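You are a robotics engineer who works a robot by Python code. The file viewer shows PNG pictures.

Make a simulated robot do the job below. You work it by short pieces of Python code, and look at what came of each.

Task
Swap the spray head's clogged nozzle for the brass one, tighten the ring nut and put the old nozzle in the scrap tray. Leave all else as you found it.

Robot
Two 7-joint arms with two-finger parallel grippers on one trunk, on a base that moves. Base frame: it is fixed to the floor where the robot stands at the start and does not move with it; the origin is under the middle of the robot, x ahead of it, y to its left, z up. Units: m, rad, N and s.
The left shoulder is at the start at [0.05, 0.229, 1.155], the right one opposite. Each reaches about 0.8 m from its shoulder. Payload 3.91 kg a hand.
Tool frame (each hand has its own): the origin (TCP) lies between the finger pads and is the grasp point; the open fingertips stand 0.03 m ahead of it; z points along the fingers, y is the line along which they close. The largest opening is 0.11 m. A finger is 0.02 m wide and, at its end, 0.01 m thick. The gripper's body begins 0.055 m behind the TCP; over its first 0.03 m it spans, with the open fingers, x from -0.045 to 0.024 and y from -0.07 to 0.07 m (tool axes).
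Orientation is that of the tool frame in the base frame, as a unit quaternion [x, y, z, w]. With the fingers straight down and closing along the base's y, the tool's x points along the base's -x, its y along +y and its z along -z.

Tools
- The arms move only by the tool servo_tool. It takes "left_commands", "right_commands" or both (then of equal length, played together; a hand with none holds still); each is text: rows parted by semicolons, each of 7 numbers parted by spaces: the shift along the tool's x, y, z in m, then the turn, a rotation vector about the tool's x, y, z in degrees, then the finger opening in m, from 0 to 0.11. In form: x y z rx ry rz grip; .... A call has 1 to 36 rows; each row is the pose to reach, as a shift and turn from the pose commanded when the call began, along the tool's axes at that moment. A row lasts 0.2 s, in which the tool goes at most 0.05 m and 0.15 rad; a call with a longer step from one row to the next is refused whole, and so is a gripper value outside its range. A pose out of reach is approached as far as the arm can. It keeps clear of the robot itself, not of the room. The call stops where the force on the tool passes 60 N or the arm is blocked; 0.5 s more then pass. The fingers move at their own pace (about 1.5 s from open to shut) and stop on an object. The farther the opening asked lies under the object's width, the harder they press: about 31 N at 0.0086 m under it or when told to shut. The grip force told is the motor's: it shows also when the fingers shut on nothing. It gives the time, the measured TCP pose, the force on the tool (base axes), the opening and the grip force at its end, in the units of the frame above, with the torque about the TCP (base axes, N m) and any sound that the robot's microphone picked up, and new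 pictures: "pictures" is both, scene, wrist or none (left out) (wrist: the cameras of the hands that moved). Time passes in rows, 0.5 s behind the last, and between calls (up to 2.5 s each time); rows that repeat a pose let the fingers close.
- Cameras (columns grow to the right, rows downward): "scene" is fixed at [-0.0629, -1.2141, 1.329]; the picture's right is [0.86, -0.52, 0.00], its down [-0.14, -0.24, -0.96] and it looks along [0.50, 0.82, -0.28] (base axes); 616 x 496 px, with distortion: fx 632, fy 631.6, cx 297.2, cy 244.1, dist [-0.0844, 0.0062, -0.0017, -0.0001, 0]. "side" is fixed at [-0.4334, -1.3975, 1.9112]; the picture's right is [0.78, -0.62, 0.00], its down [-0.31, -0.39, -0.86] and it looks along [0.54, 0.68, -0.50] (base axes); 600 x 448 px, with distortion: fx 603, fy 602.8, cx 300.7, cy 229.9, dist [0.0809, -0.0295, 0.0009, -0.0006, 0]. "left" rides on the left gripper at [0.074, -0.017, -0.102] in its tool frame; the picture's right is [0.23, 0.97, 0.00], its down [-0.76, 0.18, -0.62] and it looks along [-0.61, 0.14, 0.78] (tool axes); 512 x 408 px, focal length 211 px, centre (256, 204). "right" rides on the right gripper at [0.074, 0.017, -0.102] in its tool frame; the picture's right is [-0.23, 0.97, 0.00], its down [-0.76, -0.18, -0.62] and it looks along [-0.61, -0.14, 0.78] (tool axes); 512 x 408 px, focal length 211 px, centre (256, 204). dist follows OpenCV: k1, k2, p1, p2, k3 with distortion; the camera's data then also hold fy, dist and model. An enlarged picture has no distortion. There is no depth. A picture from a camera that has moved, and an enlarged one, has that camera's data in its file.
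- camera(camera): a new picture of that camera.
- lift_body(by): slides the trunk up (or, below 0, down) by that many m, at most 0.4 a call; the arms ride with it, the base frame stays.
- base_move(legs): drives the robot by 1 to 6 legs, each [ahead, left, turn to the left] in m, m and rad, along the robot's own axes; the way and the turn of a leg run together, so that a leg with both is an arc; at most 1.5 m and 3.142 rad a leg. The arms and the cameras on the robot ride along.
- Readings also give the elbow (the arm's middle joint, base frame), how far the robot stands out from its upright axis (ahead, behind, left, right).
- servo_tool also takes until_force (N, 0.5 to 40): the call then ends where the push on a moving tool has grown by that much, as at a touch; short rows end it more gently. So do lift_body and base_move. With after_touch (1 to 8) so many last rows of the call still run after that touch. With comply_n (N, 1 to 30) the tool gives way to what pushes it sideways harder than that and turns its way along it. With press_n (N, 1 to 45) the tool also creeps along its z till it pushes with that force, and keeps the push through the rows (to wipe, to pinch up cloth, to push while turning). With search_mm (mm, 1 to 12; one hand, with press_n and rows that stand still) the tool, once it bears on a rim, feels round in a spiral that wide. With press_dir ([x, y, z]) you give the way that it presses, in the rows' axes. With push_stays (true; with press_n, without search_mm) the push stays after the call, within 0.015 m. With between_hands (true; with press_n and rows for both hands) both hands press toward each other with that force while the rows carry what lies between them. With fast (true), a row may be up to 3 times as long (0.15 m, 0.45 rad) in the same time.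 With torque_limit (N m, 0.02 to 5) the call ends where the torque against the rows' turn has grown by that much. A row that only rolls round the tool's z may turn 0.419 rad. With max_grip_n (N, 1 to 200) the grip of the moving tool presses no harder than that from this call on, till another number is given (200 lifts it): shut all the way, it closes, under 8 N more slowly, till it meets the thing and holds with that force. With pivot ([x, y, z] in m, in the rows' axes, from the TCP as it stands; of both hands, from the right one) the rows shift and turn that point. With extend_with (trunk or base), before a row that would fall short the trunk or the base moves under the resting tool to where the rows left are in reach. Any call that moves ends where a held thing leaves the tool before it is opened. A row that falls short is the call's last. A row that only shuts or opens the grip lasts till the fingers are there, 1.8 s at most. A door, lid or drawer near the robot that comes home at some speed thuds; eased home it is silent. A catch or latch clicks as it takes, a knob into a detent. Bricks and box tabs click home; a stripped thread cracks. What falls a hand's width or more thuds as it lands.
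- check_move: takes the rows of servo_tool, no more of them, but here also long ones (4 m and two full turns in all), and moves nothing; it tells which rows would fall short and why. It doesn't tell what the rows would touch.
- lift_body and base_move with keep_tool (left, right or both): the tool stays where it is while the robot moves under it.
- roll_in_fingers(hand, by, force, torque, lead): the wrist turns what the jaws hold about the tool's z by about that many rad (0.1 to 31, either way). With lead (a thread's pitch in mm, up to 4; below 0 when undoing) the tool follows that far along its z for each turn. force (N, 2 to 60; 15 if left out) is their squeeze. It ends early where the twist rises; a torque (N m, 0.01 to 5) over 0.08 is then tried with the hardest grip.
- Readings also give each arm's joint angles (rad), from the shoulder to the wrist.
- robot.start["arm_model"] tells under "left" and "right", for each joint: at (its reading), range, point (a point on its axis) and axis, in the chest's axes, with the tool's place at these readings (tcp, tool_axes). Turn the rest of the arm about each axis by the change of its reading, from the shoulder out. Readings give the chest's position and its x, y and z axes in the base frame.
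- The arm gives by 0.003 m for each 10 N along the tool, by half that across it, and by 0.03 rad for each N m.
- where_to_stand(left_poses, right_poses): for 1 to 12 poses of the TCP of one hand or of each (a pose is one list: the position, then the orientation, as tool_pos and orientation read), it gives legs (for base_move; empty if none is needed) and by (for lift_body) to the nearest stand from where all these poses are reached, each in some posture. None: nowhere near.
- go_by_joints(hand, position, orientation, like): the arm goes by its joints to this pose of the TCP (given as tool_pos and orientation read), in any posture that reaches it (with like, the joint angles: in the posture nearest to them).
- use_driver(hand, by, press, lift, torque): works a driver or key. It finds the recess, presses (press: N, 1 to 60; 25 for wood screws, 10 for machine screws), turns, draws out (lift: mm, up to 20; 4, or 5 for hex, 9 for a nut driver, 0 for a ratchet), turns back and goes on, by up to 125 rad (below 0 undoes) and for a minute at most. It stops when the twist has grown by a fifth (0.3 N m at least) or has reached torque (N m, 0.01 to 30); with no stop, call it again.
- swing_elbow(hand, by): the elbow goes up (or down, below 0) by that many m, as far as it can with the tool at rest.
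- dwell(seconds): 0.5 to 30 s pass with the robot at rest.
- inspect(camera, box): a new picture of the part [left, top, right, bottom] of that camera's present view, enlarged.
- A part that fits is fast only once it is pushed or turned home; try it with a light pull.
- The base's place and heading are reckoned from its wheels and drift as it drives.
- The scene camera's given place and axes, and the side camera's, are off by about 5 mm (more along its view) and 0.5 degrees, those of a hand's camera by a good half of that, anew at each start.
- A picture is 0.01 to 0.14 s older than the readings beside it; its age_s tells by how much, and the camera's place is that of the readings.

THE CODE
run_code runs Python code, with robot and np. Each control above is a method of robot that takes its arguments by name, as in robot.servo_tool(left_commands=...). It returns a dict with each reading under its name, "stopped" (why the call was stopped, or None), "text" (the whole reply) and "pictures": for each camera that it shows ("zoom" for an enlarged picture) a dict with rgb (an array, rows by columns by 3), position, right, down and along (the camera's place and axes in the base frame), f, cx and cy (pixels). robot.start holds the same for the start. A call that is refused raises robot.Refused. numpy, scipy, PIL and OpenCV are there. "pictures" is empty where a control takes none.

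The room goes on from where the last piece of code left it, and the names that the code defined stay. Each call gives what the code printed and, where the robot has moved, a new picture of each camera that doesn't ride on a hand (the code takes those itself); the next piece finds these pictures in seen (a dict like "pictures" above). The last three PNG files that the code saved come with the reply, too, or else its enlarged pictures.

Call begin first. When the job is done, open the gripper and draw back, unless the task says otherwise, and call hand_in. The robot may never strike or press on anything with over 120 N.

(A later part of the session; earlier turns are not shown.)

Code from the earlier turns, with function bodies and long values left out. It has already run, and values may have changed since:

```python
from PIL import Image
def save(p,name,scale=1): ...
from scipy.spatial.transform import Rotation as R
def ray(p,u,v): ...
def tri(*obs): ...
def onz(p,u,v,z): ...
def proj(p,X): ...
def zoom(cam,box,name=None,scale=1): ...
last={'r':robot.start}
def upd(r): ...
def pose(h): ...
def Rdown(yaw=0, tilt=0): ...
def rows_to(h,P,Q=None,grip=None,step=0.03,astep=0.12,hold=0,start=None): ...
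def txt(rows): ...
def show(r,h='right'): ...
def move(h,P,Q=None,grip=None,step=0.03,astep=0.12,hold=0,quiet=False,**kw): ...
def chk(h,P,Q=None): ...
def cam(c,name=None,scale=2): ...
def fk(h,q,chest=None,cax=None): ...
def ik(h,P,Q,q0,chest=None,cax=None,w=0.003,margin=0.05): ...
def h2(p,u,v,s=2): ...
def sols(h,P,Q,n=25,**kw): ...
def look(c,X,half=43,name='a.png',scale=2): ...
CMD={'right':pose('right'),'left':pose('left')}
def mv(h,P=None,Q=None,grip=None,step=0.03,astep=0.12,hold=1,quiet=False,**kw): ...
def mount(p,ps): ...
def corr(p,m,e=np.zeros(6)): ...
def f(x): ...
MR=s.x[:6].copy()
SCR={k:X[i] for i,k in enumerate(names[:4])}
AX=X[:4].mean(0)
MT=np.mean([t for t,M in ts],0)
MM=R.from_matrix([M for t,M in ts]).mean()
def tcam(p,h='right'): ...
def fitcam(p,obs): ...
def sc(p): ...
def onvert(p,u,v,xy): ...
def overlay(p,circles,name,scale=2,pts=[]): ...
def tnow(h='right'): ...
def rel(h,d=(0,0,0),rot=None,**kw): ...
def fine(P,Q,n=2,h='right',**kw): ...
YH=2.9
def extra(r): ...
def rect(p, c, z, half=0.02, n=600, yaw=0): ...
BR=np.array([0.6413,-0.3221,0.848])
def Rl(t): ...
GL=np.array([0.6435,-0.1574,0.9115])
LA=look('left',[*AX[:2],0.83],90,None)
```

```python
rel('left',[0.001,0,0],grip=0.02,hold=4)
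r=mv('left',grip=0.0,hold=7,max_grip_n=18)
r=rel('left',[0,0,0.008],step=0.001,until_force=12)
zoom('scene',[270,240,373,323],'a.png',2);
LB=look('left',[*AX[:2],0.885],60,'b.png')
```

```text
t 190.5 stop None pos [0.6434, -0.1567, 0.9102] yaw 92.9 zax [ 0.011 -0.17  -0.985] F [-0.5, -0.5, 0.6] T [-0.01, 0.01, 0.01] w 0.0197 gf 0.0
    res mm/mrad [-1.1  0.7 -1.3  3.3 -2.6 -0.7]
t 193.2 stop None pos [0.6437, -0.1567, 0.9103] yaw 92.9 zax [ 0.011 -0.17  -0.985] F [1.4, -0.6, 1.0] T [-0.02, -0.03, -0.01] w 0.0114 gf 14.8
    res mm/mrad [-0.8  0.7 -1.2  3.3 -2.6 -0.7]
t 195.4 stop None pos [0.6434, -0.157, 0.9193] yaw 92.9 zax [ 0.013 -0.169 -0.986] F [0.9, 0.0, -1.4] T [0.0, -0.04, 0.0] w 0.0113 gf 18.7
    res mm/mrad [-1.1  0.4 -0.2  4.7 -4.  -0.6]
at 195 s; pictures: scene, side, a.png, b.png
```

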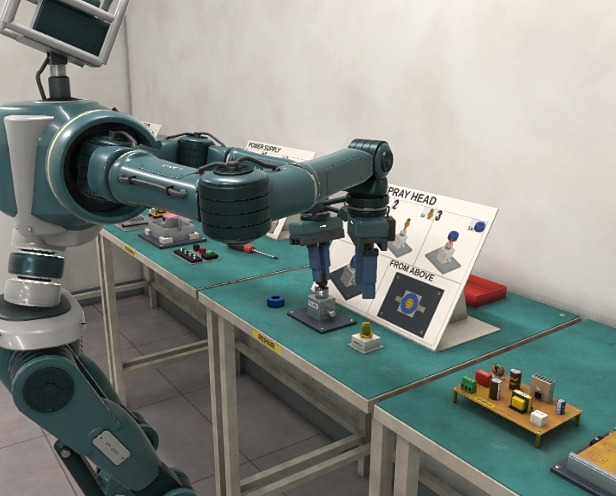

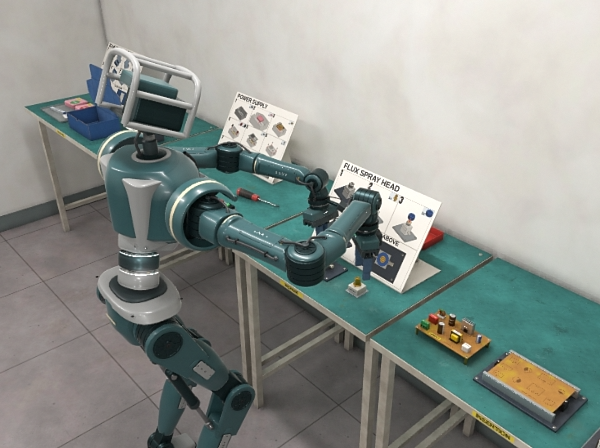

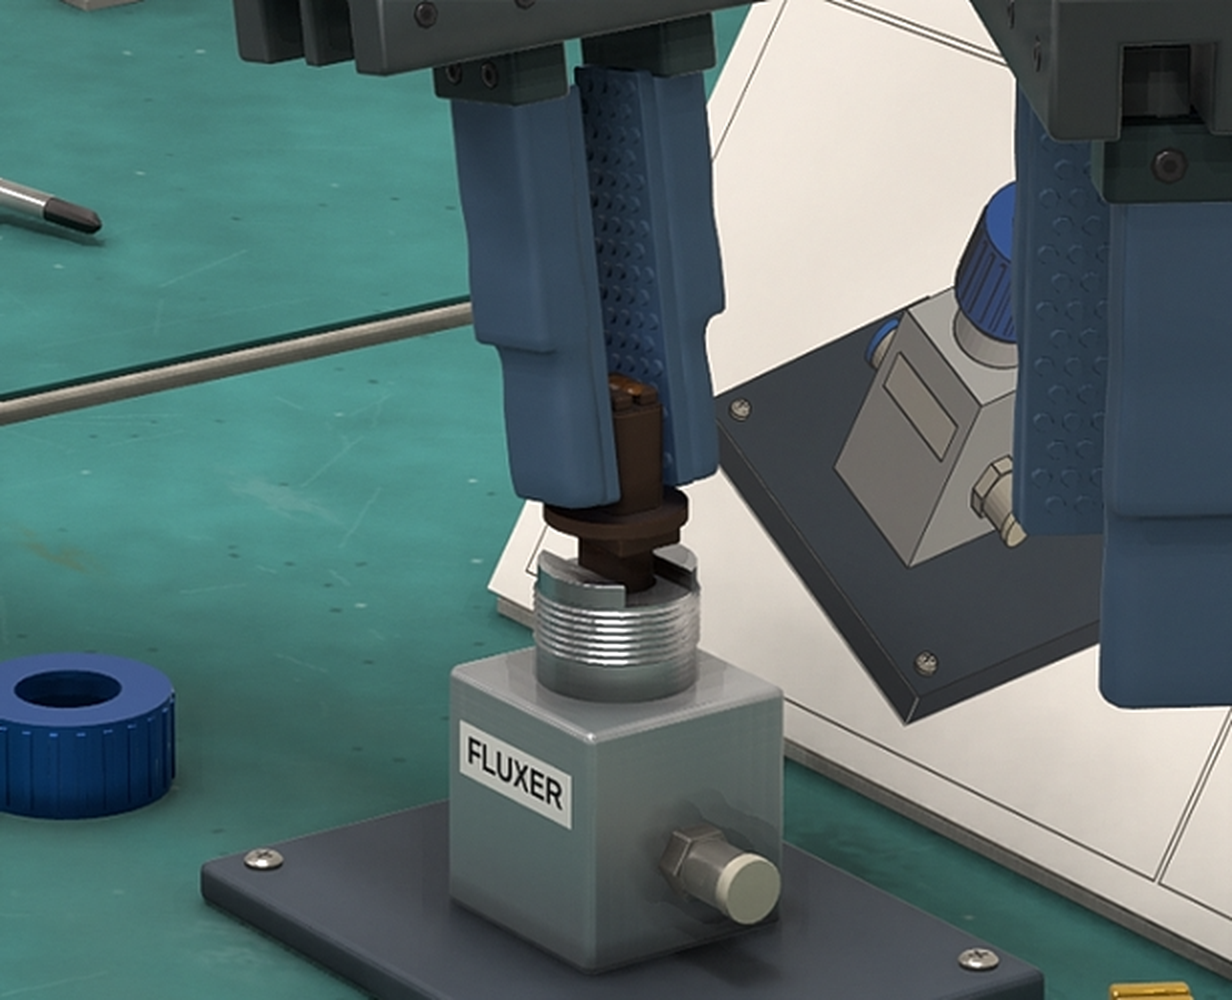

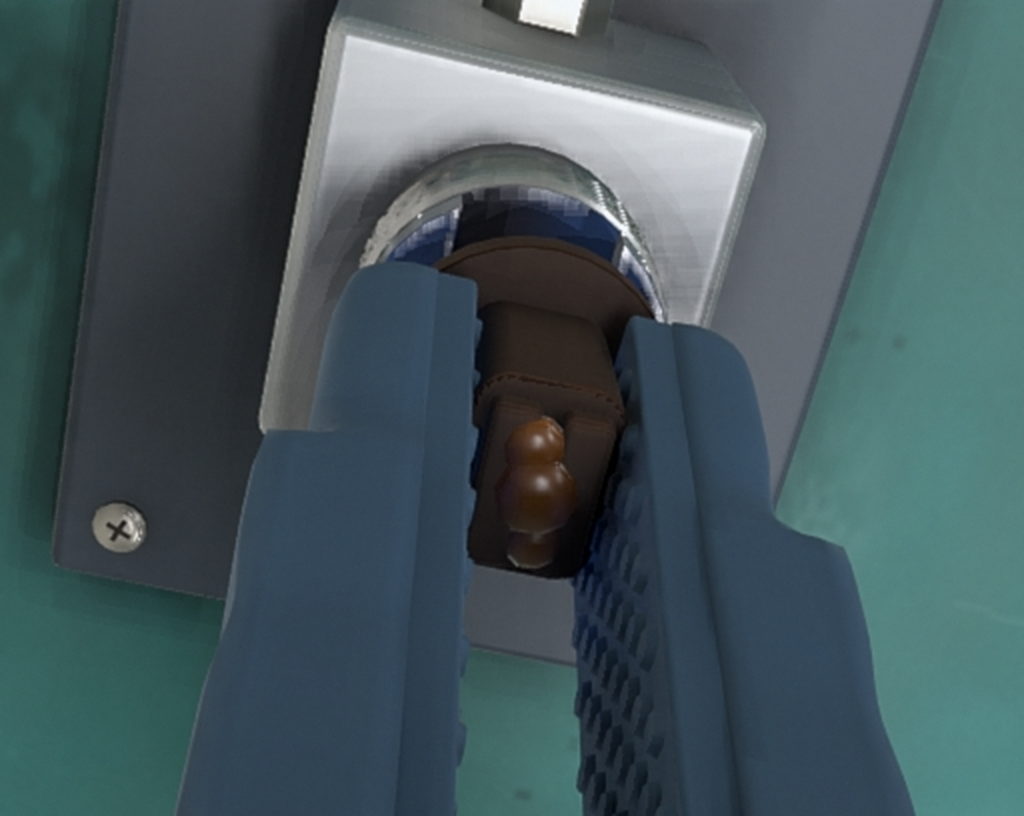

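```python
r=rel('left',[0,0,0.04],step=0.003,until_force=10)
OUT=zoom('scene',[270,240,373,323],'a.png',2);
LB=look('left',[*AX[:2],0.885],60,'b.png')
```

```text
t 198.8 stop None pos [0.6438, -0.1557, 0.9597] yaw 92.8 zax [ 0.011 -0.17  -0.985] F [0.0, -0.1, -1.2] T [0.03, 0.01, 0.0] w 0.0113 gf 17.8
    res mm/mrad [-0.7  1.7  0.2  3.1 -2.8 -2.1]
at 199 s; pictures: scene, side, a.png, b.png
```

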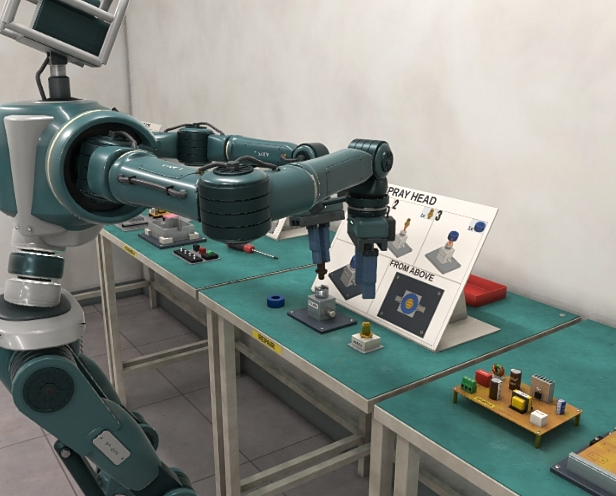

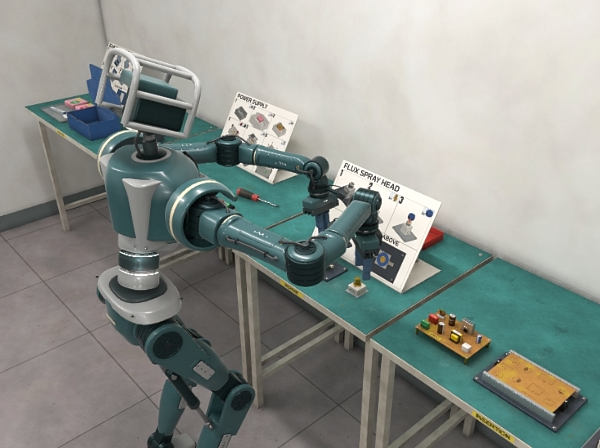

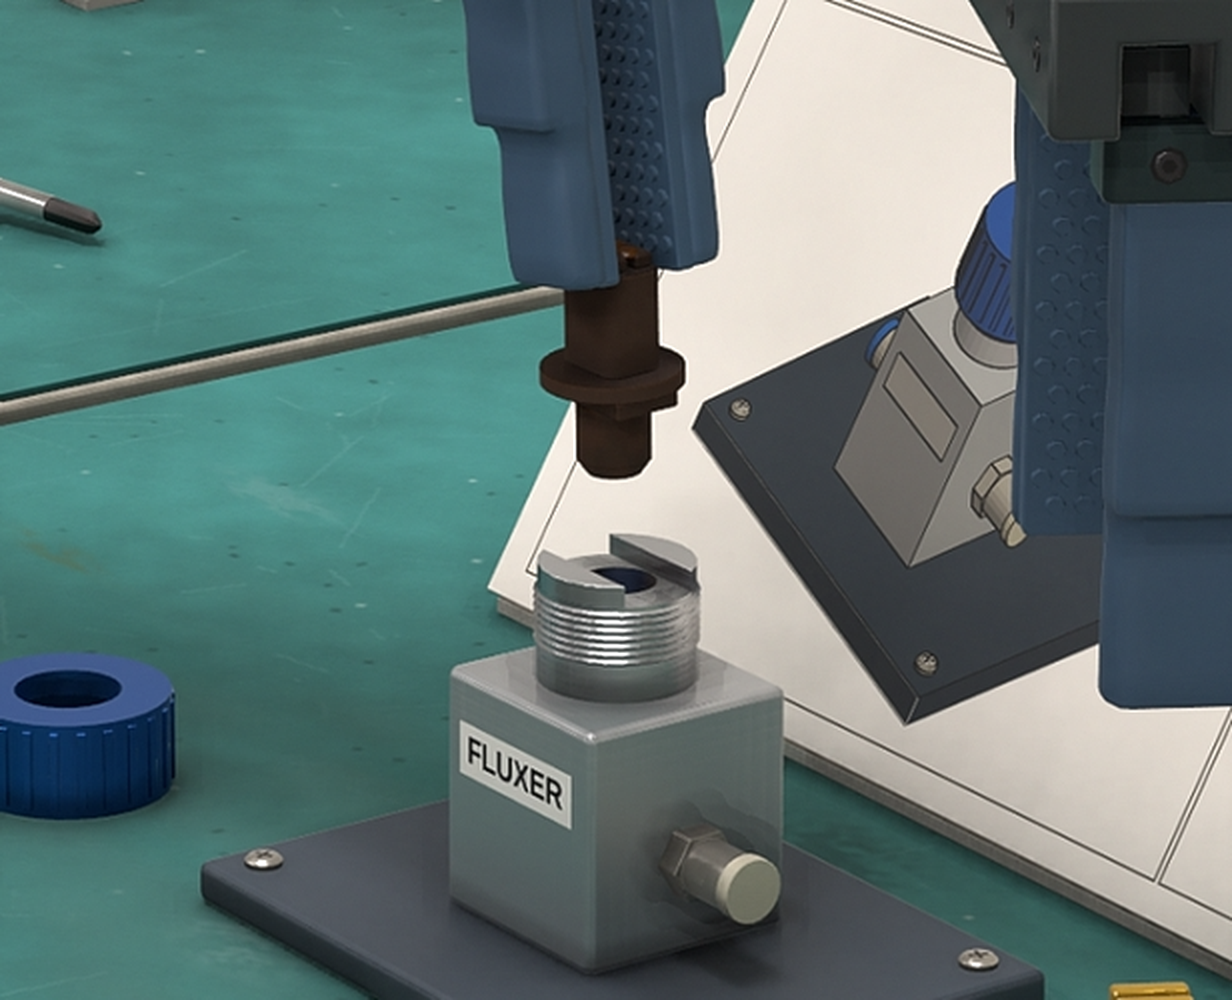

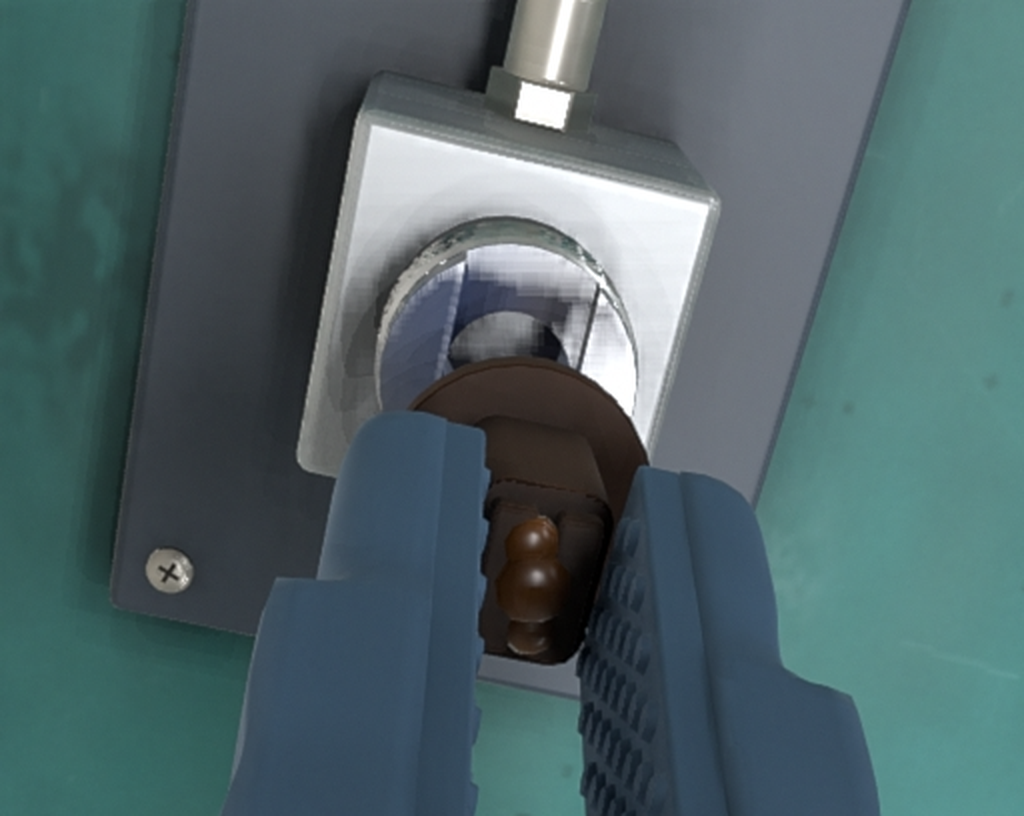

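```python
r=rel('left',[0,0,-0.018],step=0.003,hold=0,until_force=3)
zoom('scene',[270,240,373,323],'a.png',2);
LB=look('left',[*AX[:2],0.885],60,'b.png')
```

```text
t 200.7 stop None pos [0.644, -0.1556, 0.9412] yaw 92.8 zax [ 0.011 -0.17  -0.985] F [0.4, -0.3, 0.6] T [-0.03, 0.0, 0.01] w 0.0113 gf 16.9
    res mm/mrad [-0.5  1.8 -0.3  3.1 -2.8 -2.1]
at 201 s; pictures: scene, side, a.png, b.png
```

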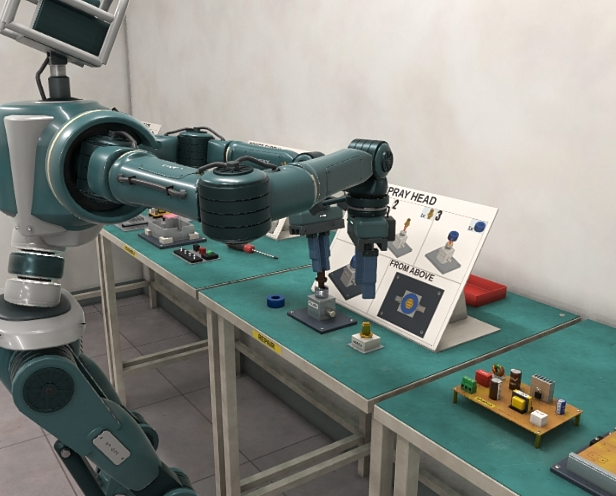

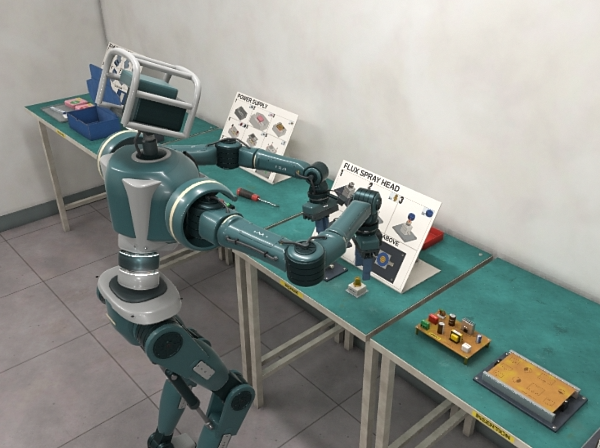

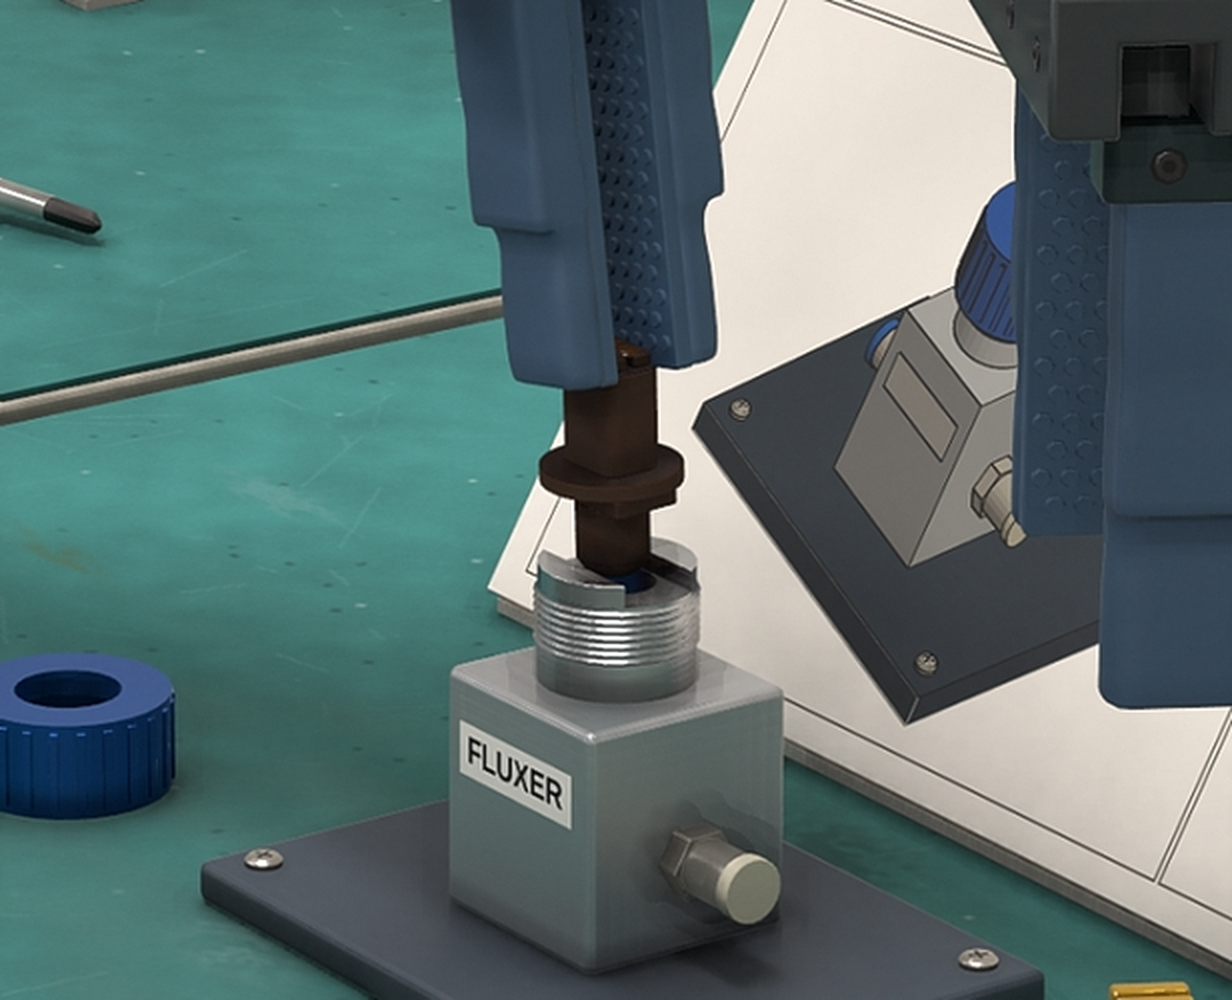

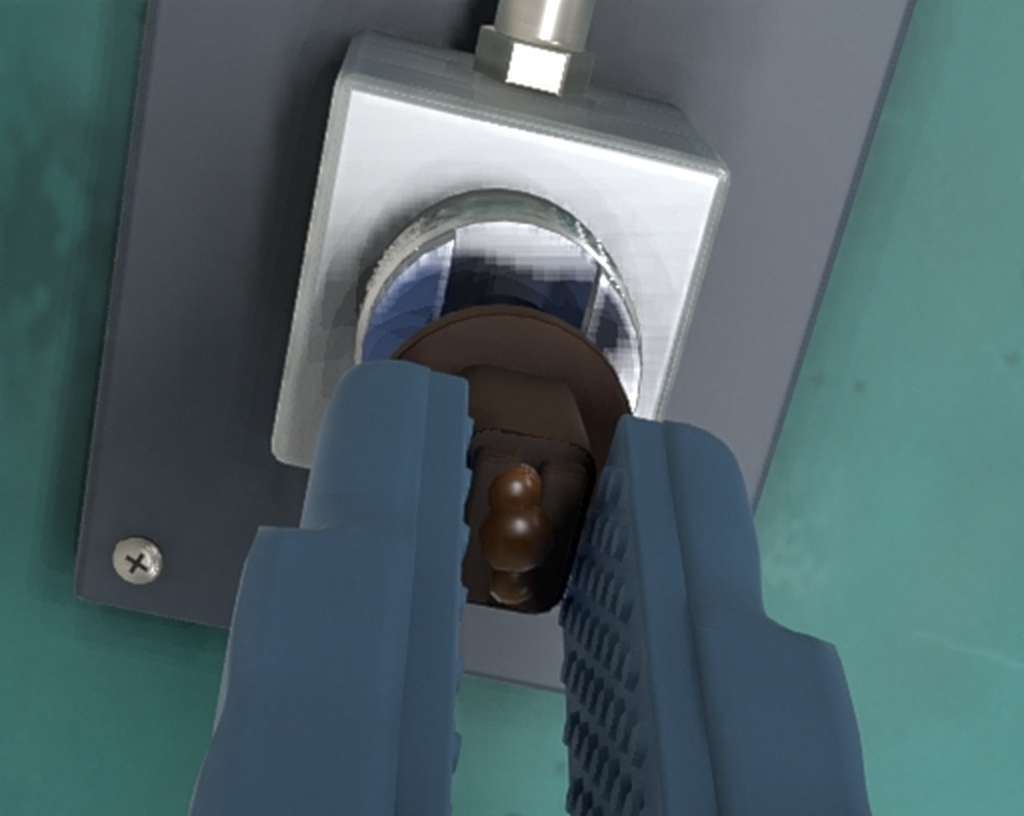

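```python
r=rel('left',[0.0003,-0.0012,0],hold=1)
for i in range(6):
    r=rel('left',[0,0,-0.003],step=0.001,hold=0,until_force=4)
    if r['stopped']: break
zoom('scene',[270,240,373,323],'a.png',2);
LB=look('left',[*AX[:2],0.885],60,'b.png')
```

```text
t 201.2 stop None pos [0.6443, -0.1566, 0.9405] yaw 92.8 zax [ 0.011 -0.17  -0.985] F [-1.1, 0.0, -0.2] T [0.03, 0.01, 0.01] w 0.0113 gf 17.5
    res mm/mrad [-0.5  2.  -1.   3.1 -2.8 -2.1]
t 202.2 stop None pos [0.6448, -0.1575, 0.9398] yaw 92.8 zax [ 0.011 -0.17  -0.985] F [-0.8, -0.6, -0.2] T [-0.02, 0.07, 0.0] w 0.0113 gf 17.6
    res mm/mrad [ 0.   1.1  1.3  3.1 -2.8 -2.1]
t 203.4 stop None pos [0.6445, -0.1577, 0.935] yaw 92.8 zax [ 0.013 -0.172 -0.985] F [-0.6, 0.4, 0.2] T [0.01, -0.01, 0.01] w 0.0113 gf 17.6
    res mm/mrad [-0.3  0.9 -0.5  1.8 -4.2 -2. ]
t 204.6 stop None pos [0.6438, -0.1587, 0.9324] yaw 92.8 zax [ 0.011 -0.17  -0.985] F [-0.6, 0.3, -0.1] T [0.0, 0.03, 0.01] w 0.0113 gf 17.2
    res mm/mrad [-1.  -0.1 -0.1  3.1 -2.8 -2.1]
t 205.8 stop None pos [0.6436, -0.1575, 0.929] yaw 92.8 zax [ 0.011 -0.17  -0.985] F [-0.7, -0.2, -0.3] T [-0.01, 0.0, 0.02] w 0.0113 gf 16.9
    res mm/mrad [-1.2  1.1 -0.5  3.1 -2.8 -2.1]
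t 206.8 stop None pos [0.644, -0.1578, 0.9265] yaw 92.8 zax [ 0.011 -0.17  -0.985] F [0.1, 0.3, -0.8] T [-0.01, 0.02, -0.04] w 0.0113 gf 17.6
    res mm/mrad [-0.8  0.8  0.   3.1 -2.8 -2.1]
t 208.3 stop stopped in row 4 (left hand): the force on the tool changed by as much as was asked; the commanded pose now lies on the row's line, as far along as the tool got pos [0.6446, -0.1574, 0.9267] yaw 92.8 zax [ 0.011 -0.17  -0.985] F [0.4, -0.8, -0.5] T [0.0, 0.02, -0.02] w 0.0113 gf 17.4
    res mm/mrad [-0.2  1.2  3.2  3.1 -2.8 -2.1]
at 208 s; pictures: scene, side, a.png, b.png
```

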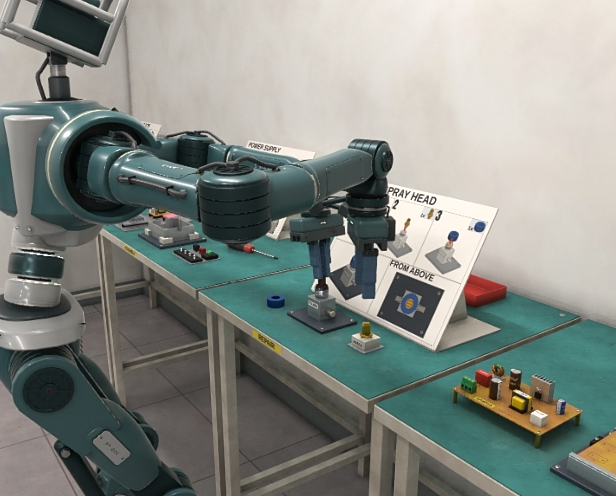

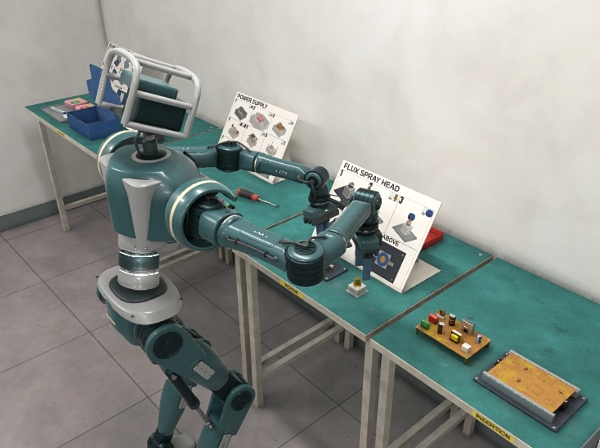

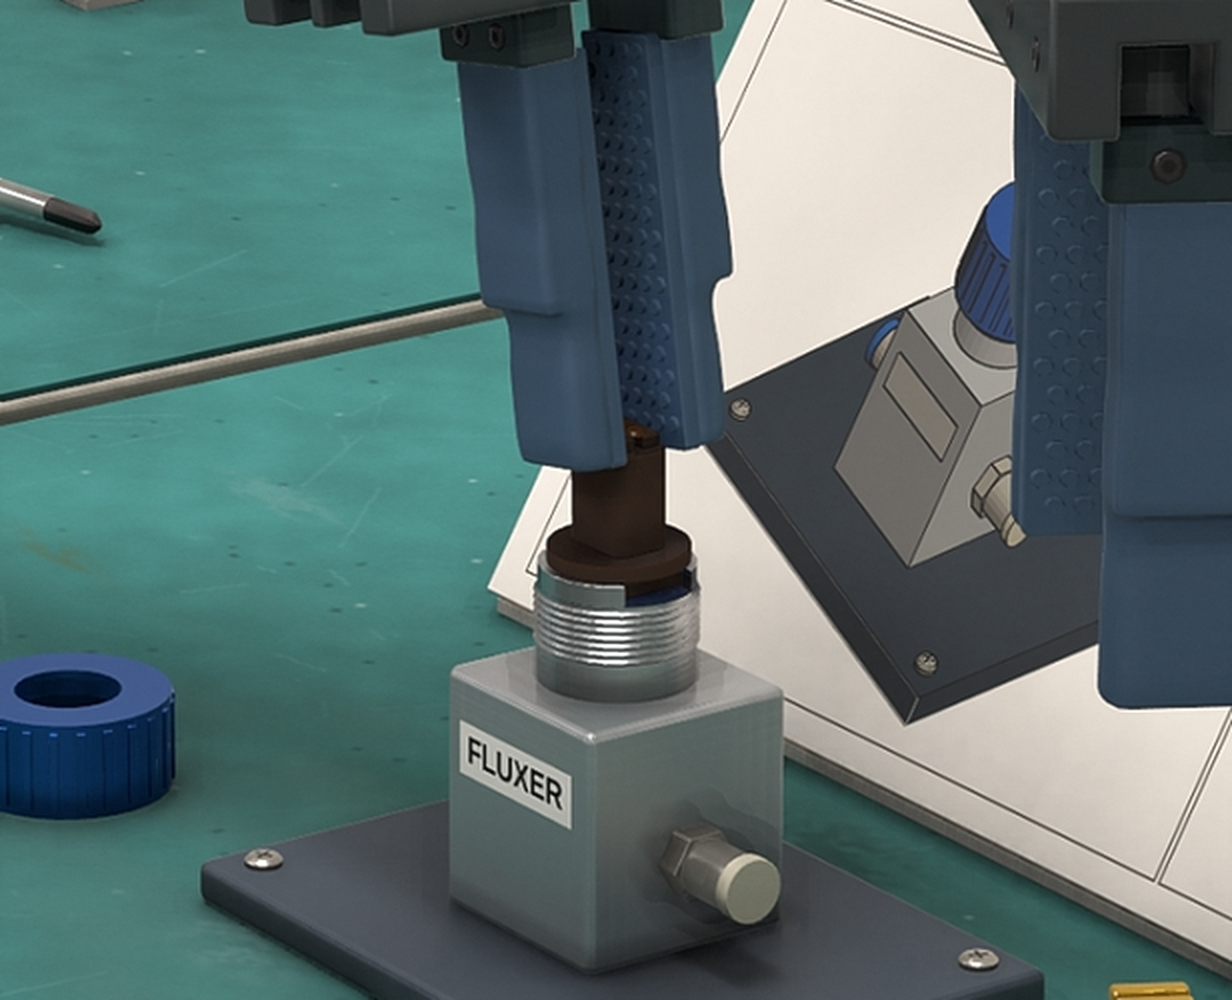

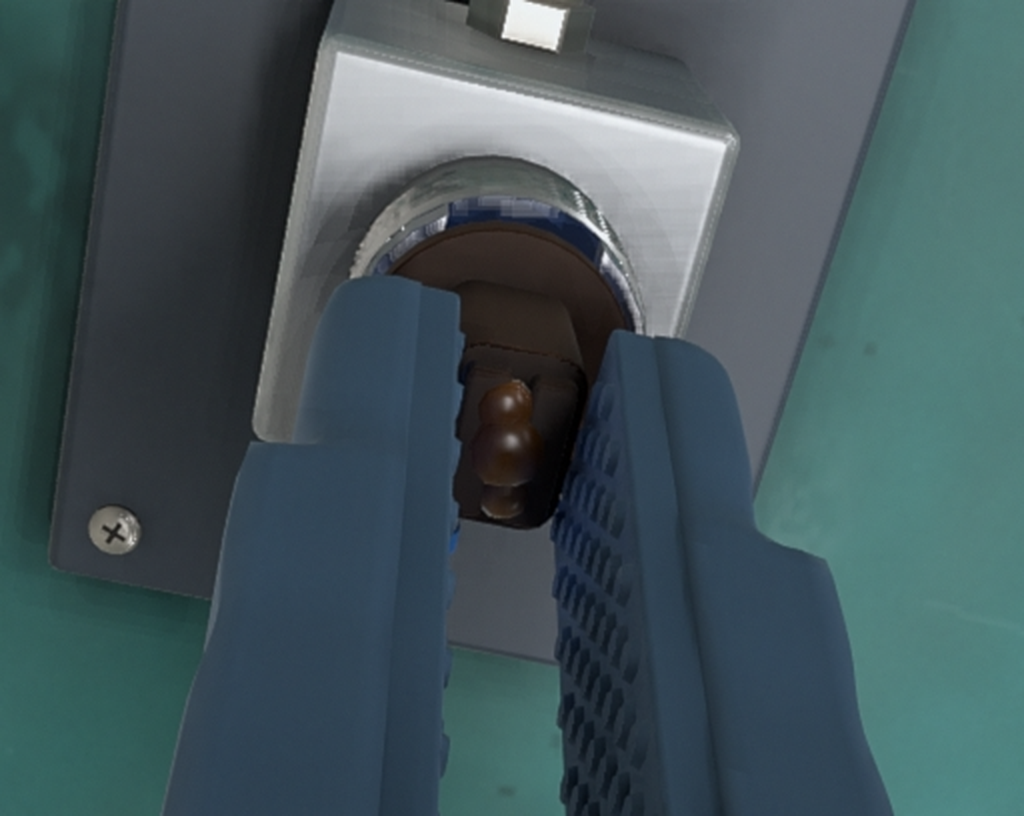

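```python
mv('left',grip=0.022,hold=4)
rel('left',[-0.0003,0,-0.0152],step=0.003,hold=2,until_force=4)
mv('left',grip=0.0,hold=7,max_grip_n=200)
tiles=[zoom('scene',[290,240,350,320])['rgb']]
for i in range(7):
    r=rel('left',[0,0,0.003],step=0.001,hold=1,until_force=6)
    if i%2==0: tiles.append(zoom('scene',[290,240,350,320])['rgb'])
    if r['stopped']: break
tiles.append(zoom('scene',[290,240,350,320])['rgb'])
Image.fromarray(np.hstack([t[:,t.shape[1]//2-130:t.shape[1]//2+130] for t in tiles])).save('a.png')
```

```text
t 209.7 stop None pos [0.6448, -0.1582, 0.9253] yaw 92.8 zax [ 0.011 -0.17  -0.985] F [0.2, 0.3, -0.1] T [-0.02, 0.0, 0.05] w 0.0221 gf 0.0
    res mm/mrad [ 0.2 -0.8 -1.4  0.   0.   0. ]
t 211.5 stop None pos [0.6449, -0.1582, 0.9111] yaw 92.8 zax [ 0.011 -0.17  -0.985] F [0.4, -0.3, 0.3] T [-0.01, 0.0, -0.01] w 0.0221 gf 0.0
    res mm/mrad [ 0.6 -0.8 -0.4  0.   0.   0. ]
t 213.7 stop None pos [0.6449, -0.1582, 0.9112] yaw 92.8 zax [ 0.011 -0.17  -0.985] F [0.5, -0.2, 1.0] T [0.0, -0.02, 0.02] w 0.0109 gf 30.8
    res mm/mrad [ 0.6 -0.8 -0.3  0.   0.   0. ]
t 215.0 stop None pos [0.6442, -0.1576, 0.9133] yaw 92.8 zax [ 0.011 -0.17  -0.985] F [-0.3, -0.8, -1.0] T [0.01, 0.0, -0.03] w 0.0109 gf 31.0
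    res mm/mrad [-0.1 -0.2 -1.2  0.   0.   0. ]
t 216.1 stop None pos [0.6433, -0.1574, 0.9158] yaw 92.7 zax [ 0.014 -0.173 -0.985] F [2.0, -2.0, -1.2] T [-0.07, -0.09, -0.04] w 0.0109 gf 31.0
    res mm/mrad [-1.   0.  -1.7 -2.6 -3.  -1.2]
t 217.4 stop None pos [0.6441, -0.1569, 0.92] yaw 92.7 zax [ 0.01  -0.172 -0.985] F [1.3, -0.1, -0.1] T [0.01, 0.0, 0.0] w 0.0109 gf 31.0
    res mm/mrad [-0.2  0.5 -0.5 -1.3  1.3 -1.6]
t 218.6 stop None pos [0.6421, -0.1574, 0.9222] yaw 92.8 zax [ 0.015 -0.172 -0.985] F [3.4, 0.9, -1.0] T [0.02, -0.13, 0.03] w 0.0109 gf 31.1
    res mm/mrad [-2.2  0.  -1.3 -1.3 -4.3  0.4]
t 219.9 stop None pos [0.643, -0.1575, 0.9266] yaw 92.7 zax [ 0.014 -0.17  -0.985] F [1.2, 0.8, 0.0] T [-0.04, 0.02, -0.01] w 0.0109 gf 31.6
    res mm/mrad [-1.3 -0.1  0.1  0.2 -2.9 -1.2]
t 221.1 stop None pos [0.644, -0.1576, 0.9293] yaw 92.7 zax [ 0.011 -0.17  -0.985] F [0.5, -0.3, -0.3] T [-0.01, 0.02, 0.0] w 0.0109 gf 31.6
    res mm/mrad [-0.3 -0.2 -0.2  0.1 -0.1 -1.4]
t 222.4 stop None pos [0.6436, -0.1582, 0.9309] yaw 92.7 zax [ 0.011 -0.17  -0.985] F [0.1, 1.1, -0.4] T [-0.05, 0.01, -0.04] w 0.0109 gf 30.7
    res mm/mrad [-0.7 -0.8 -1.6  0.1 -0.1 -1.4]
at 222 s; pictures: scene, side, a.png
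```

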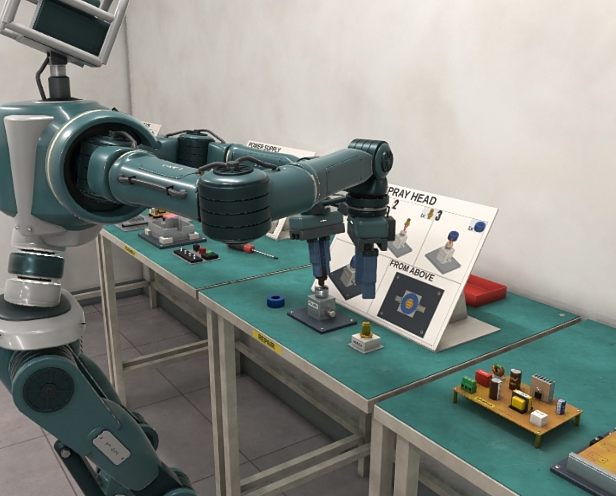

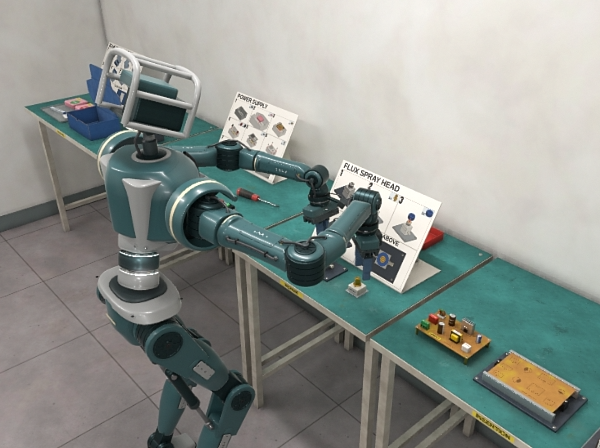

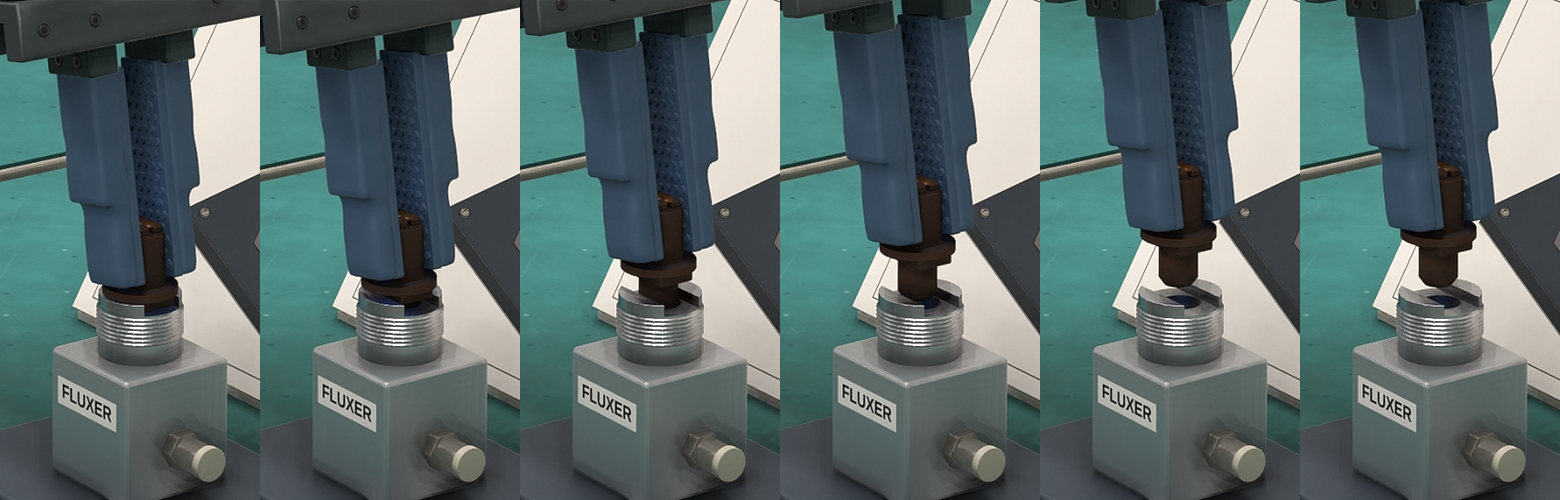

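```python
rel('left',[0,0,0.04],step=0.008)
mv('left',[0.55,0.16,1.03],Rdown(70),step=0.02)
LP=look('left',pose('left')[0]+[0,0,-0.03],60,'c.png',1)
mv('right',[BR[0],BR[1],0.96],Rdown(-27),grip=0.035,step=0.025)
mv('right',[BR[0],BR[1],0.89],step=0.02,hold=3)
fine([BR[0],BR[1],0.89],Rdown(-27))
B3=look('right',[*BR[:2],0.84],45,'b.png')
Image.fromarray(np.hstack([rect(corr(B3,MR),BR,z,yaw=-27) for z in (0.848,0.825)])).save('a.png')
```

```text
t 224.0 stop None pos [0.6434, -0.1575, 0.9722] yaw 92.7 zax [ 0.014 -0.17  -0.985] F [-0.1, -0.5, -0.5] T [0.0, 0.01, 0.01] w 0.0109 gf 31.1
    res mm/mrad [-0.9 -0.1 -0.3  0.2 -2.9 -1.2]
t 227.8 stop None pos [0.549, 0.1597, 1.0281] yaw 70.2 zax [-0.    -0.003 -1.   ] F [-0.5, 1.1, 0.1] T [0.0, -0.01, -0.03] w 0.0109 gf 30.6
    res mm/mrad [-1.  -0.3 -1.9 -2.8  0.5  3.7]
t 229.8 stop None pos [0.6447, -0.3216, 0.9612] yaw -27.2 zax [-0.003  0.003 -1.   ] F [0.8, 0.1, -0.8] T [0.02, -0.02, 0.01] w 0.0354 gf 0.1
    res mm/mrad [ 3.4  0.5  1.2  2.9  3.4 -3.2]
t 231.3 stop None pos [0.6438, -0.319, 0.8902] yaw -27.2 zax [-0.003  0.003 -1.   ] F [0.3, -0.4, 0.1] T [-0.04, 0.01, 0.03] w 0.0354 gf 0.1
    res mm/mrad [ 2.5  3.1  0.2  2.9  3.4 -3.2]
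err mm [-0.6  1.1 -1.1] mrad [ 2.  -0.6  0.9]
at 233 s; pictures: scene, side, c.png, b.png, a.png
```

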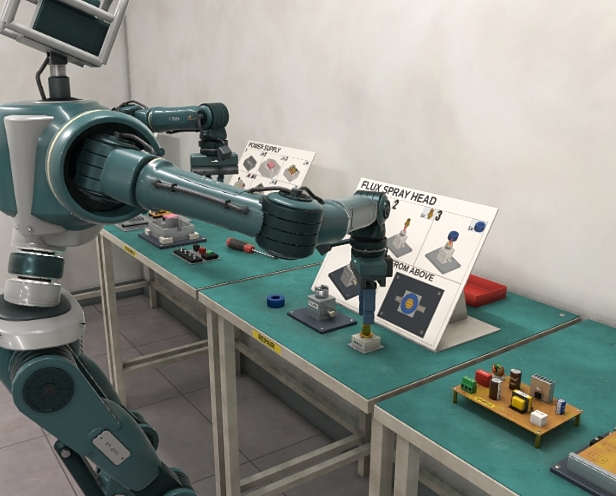

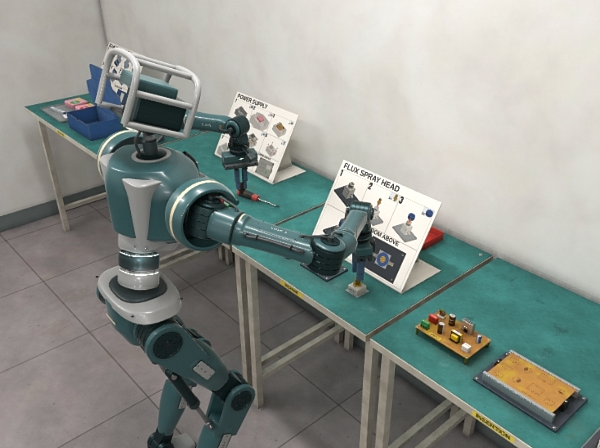

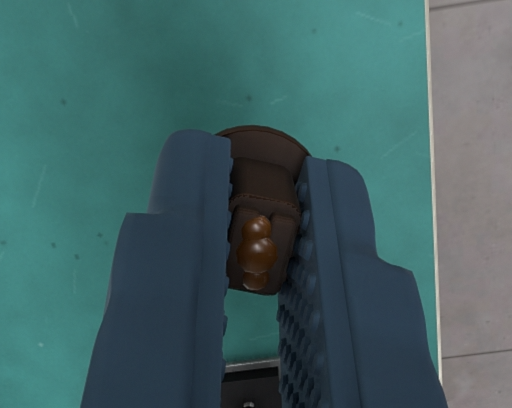

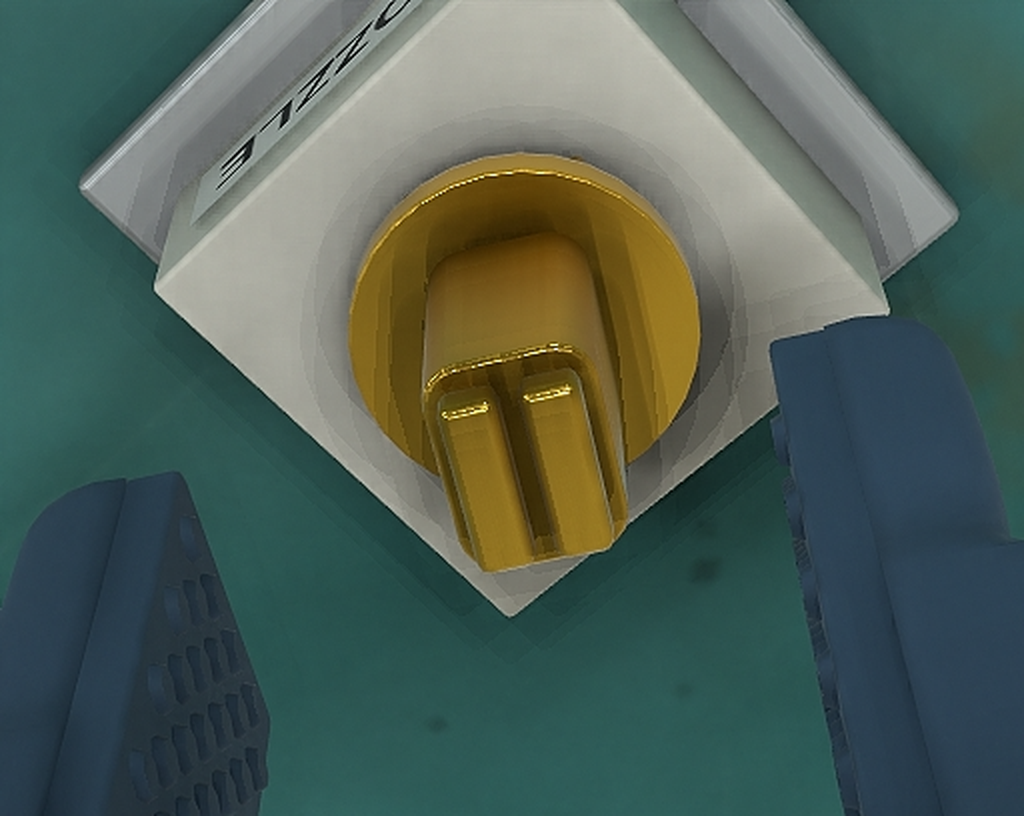

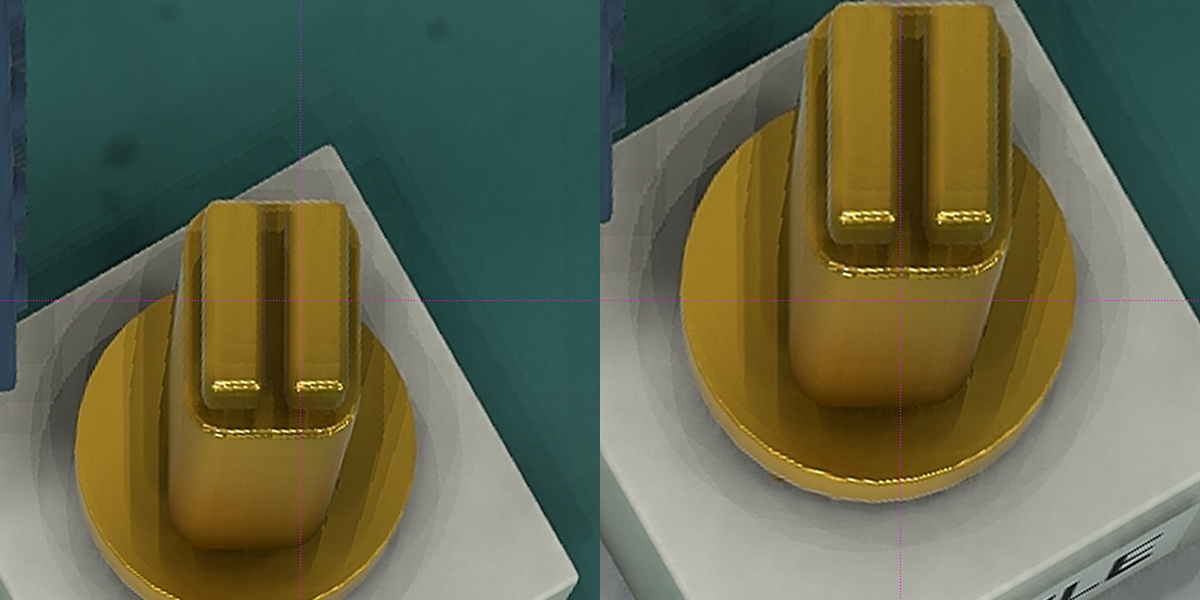

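```python
def tf(p):
    q=dict(p);D=Rdown(0);q['position']=D.apply(MT);q['right'],q['down'],q['along']=(D*MM).as_matrix().T
    return corr(q,MR)
t=tf(B3)
print('fingers',onz(*h2(t,180,473),-0.03),onz(*h2(t,269,718),-0.03),onz(*h2(t,771,340),-0.03))
print('noz top',onz(*h2(t,527,478),0.848-0.889),'flange',onz(*h2(t,524,335),0.825-0.889))
rel('right',[0,0,-0.02],step=0.005,hold=3,until_force=4)
print(tnow()[0])
B4=look('right',[*BR[:2],0.84],55,'b.png')
z=tnow()[0][2]
Image.fromarray(np.hstack([rect(tf(B4),[0,0],zz,half=0.025) for zz in (-0.03,0.848-z,0.825-z)])).save('a.png')
look('scene',[0.655,-0.29,0.83],50,'c.png',1);
```

```text
fingers [-0.0099 -0.0189 -0.03  ] [ 0.0089 -0.0188 -0.03  ] [-0.0104  0.0183 -0.03  ]
noz top [ 0.0012  0.0008 -0.041 ] flange [ 0.0016  0.0006 -0.064 ]
t 234.9 stop None pos [0.6411, -0.3217, 0.8685] yaw -27.0 zax [-0.001  0.002 -1.   ] F [-0.3, -0.2, 0.6] T [0.01, -0.01, 0.0] w 0.0354 gf 0.1
    res mm/mrad [ 2.7  3.  -1.5  6.7  6.1 -0.4]
[ 0.6399059  -0.32261959  0.86885165]
at 235 s; pictures: scene, side, b.png, a.png, c.png
```

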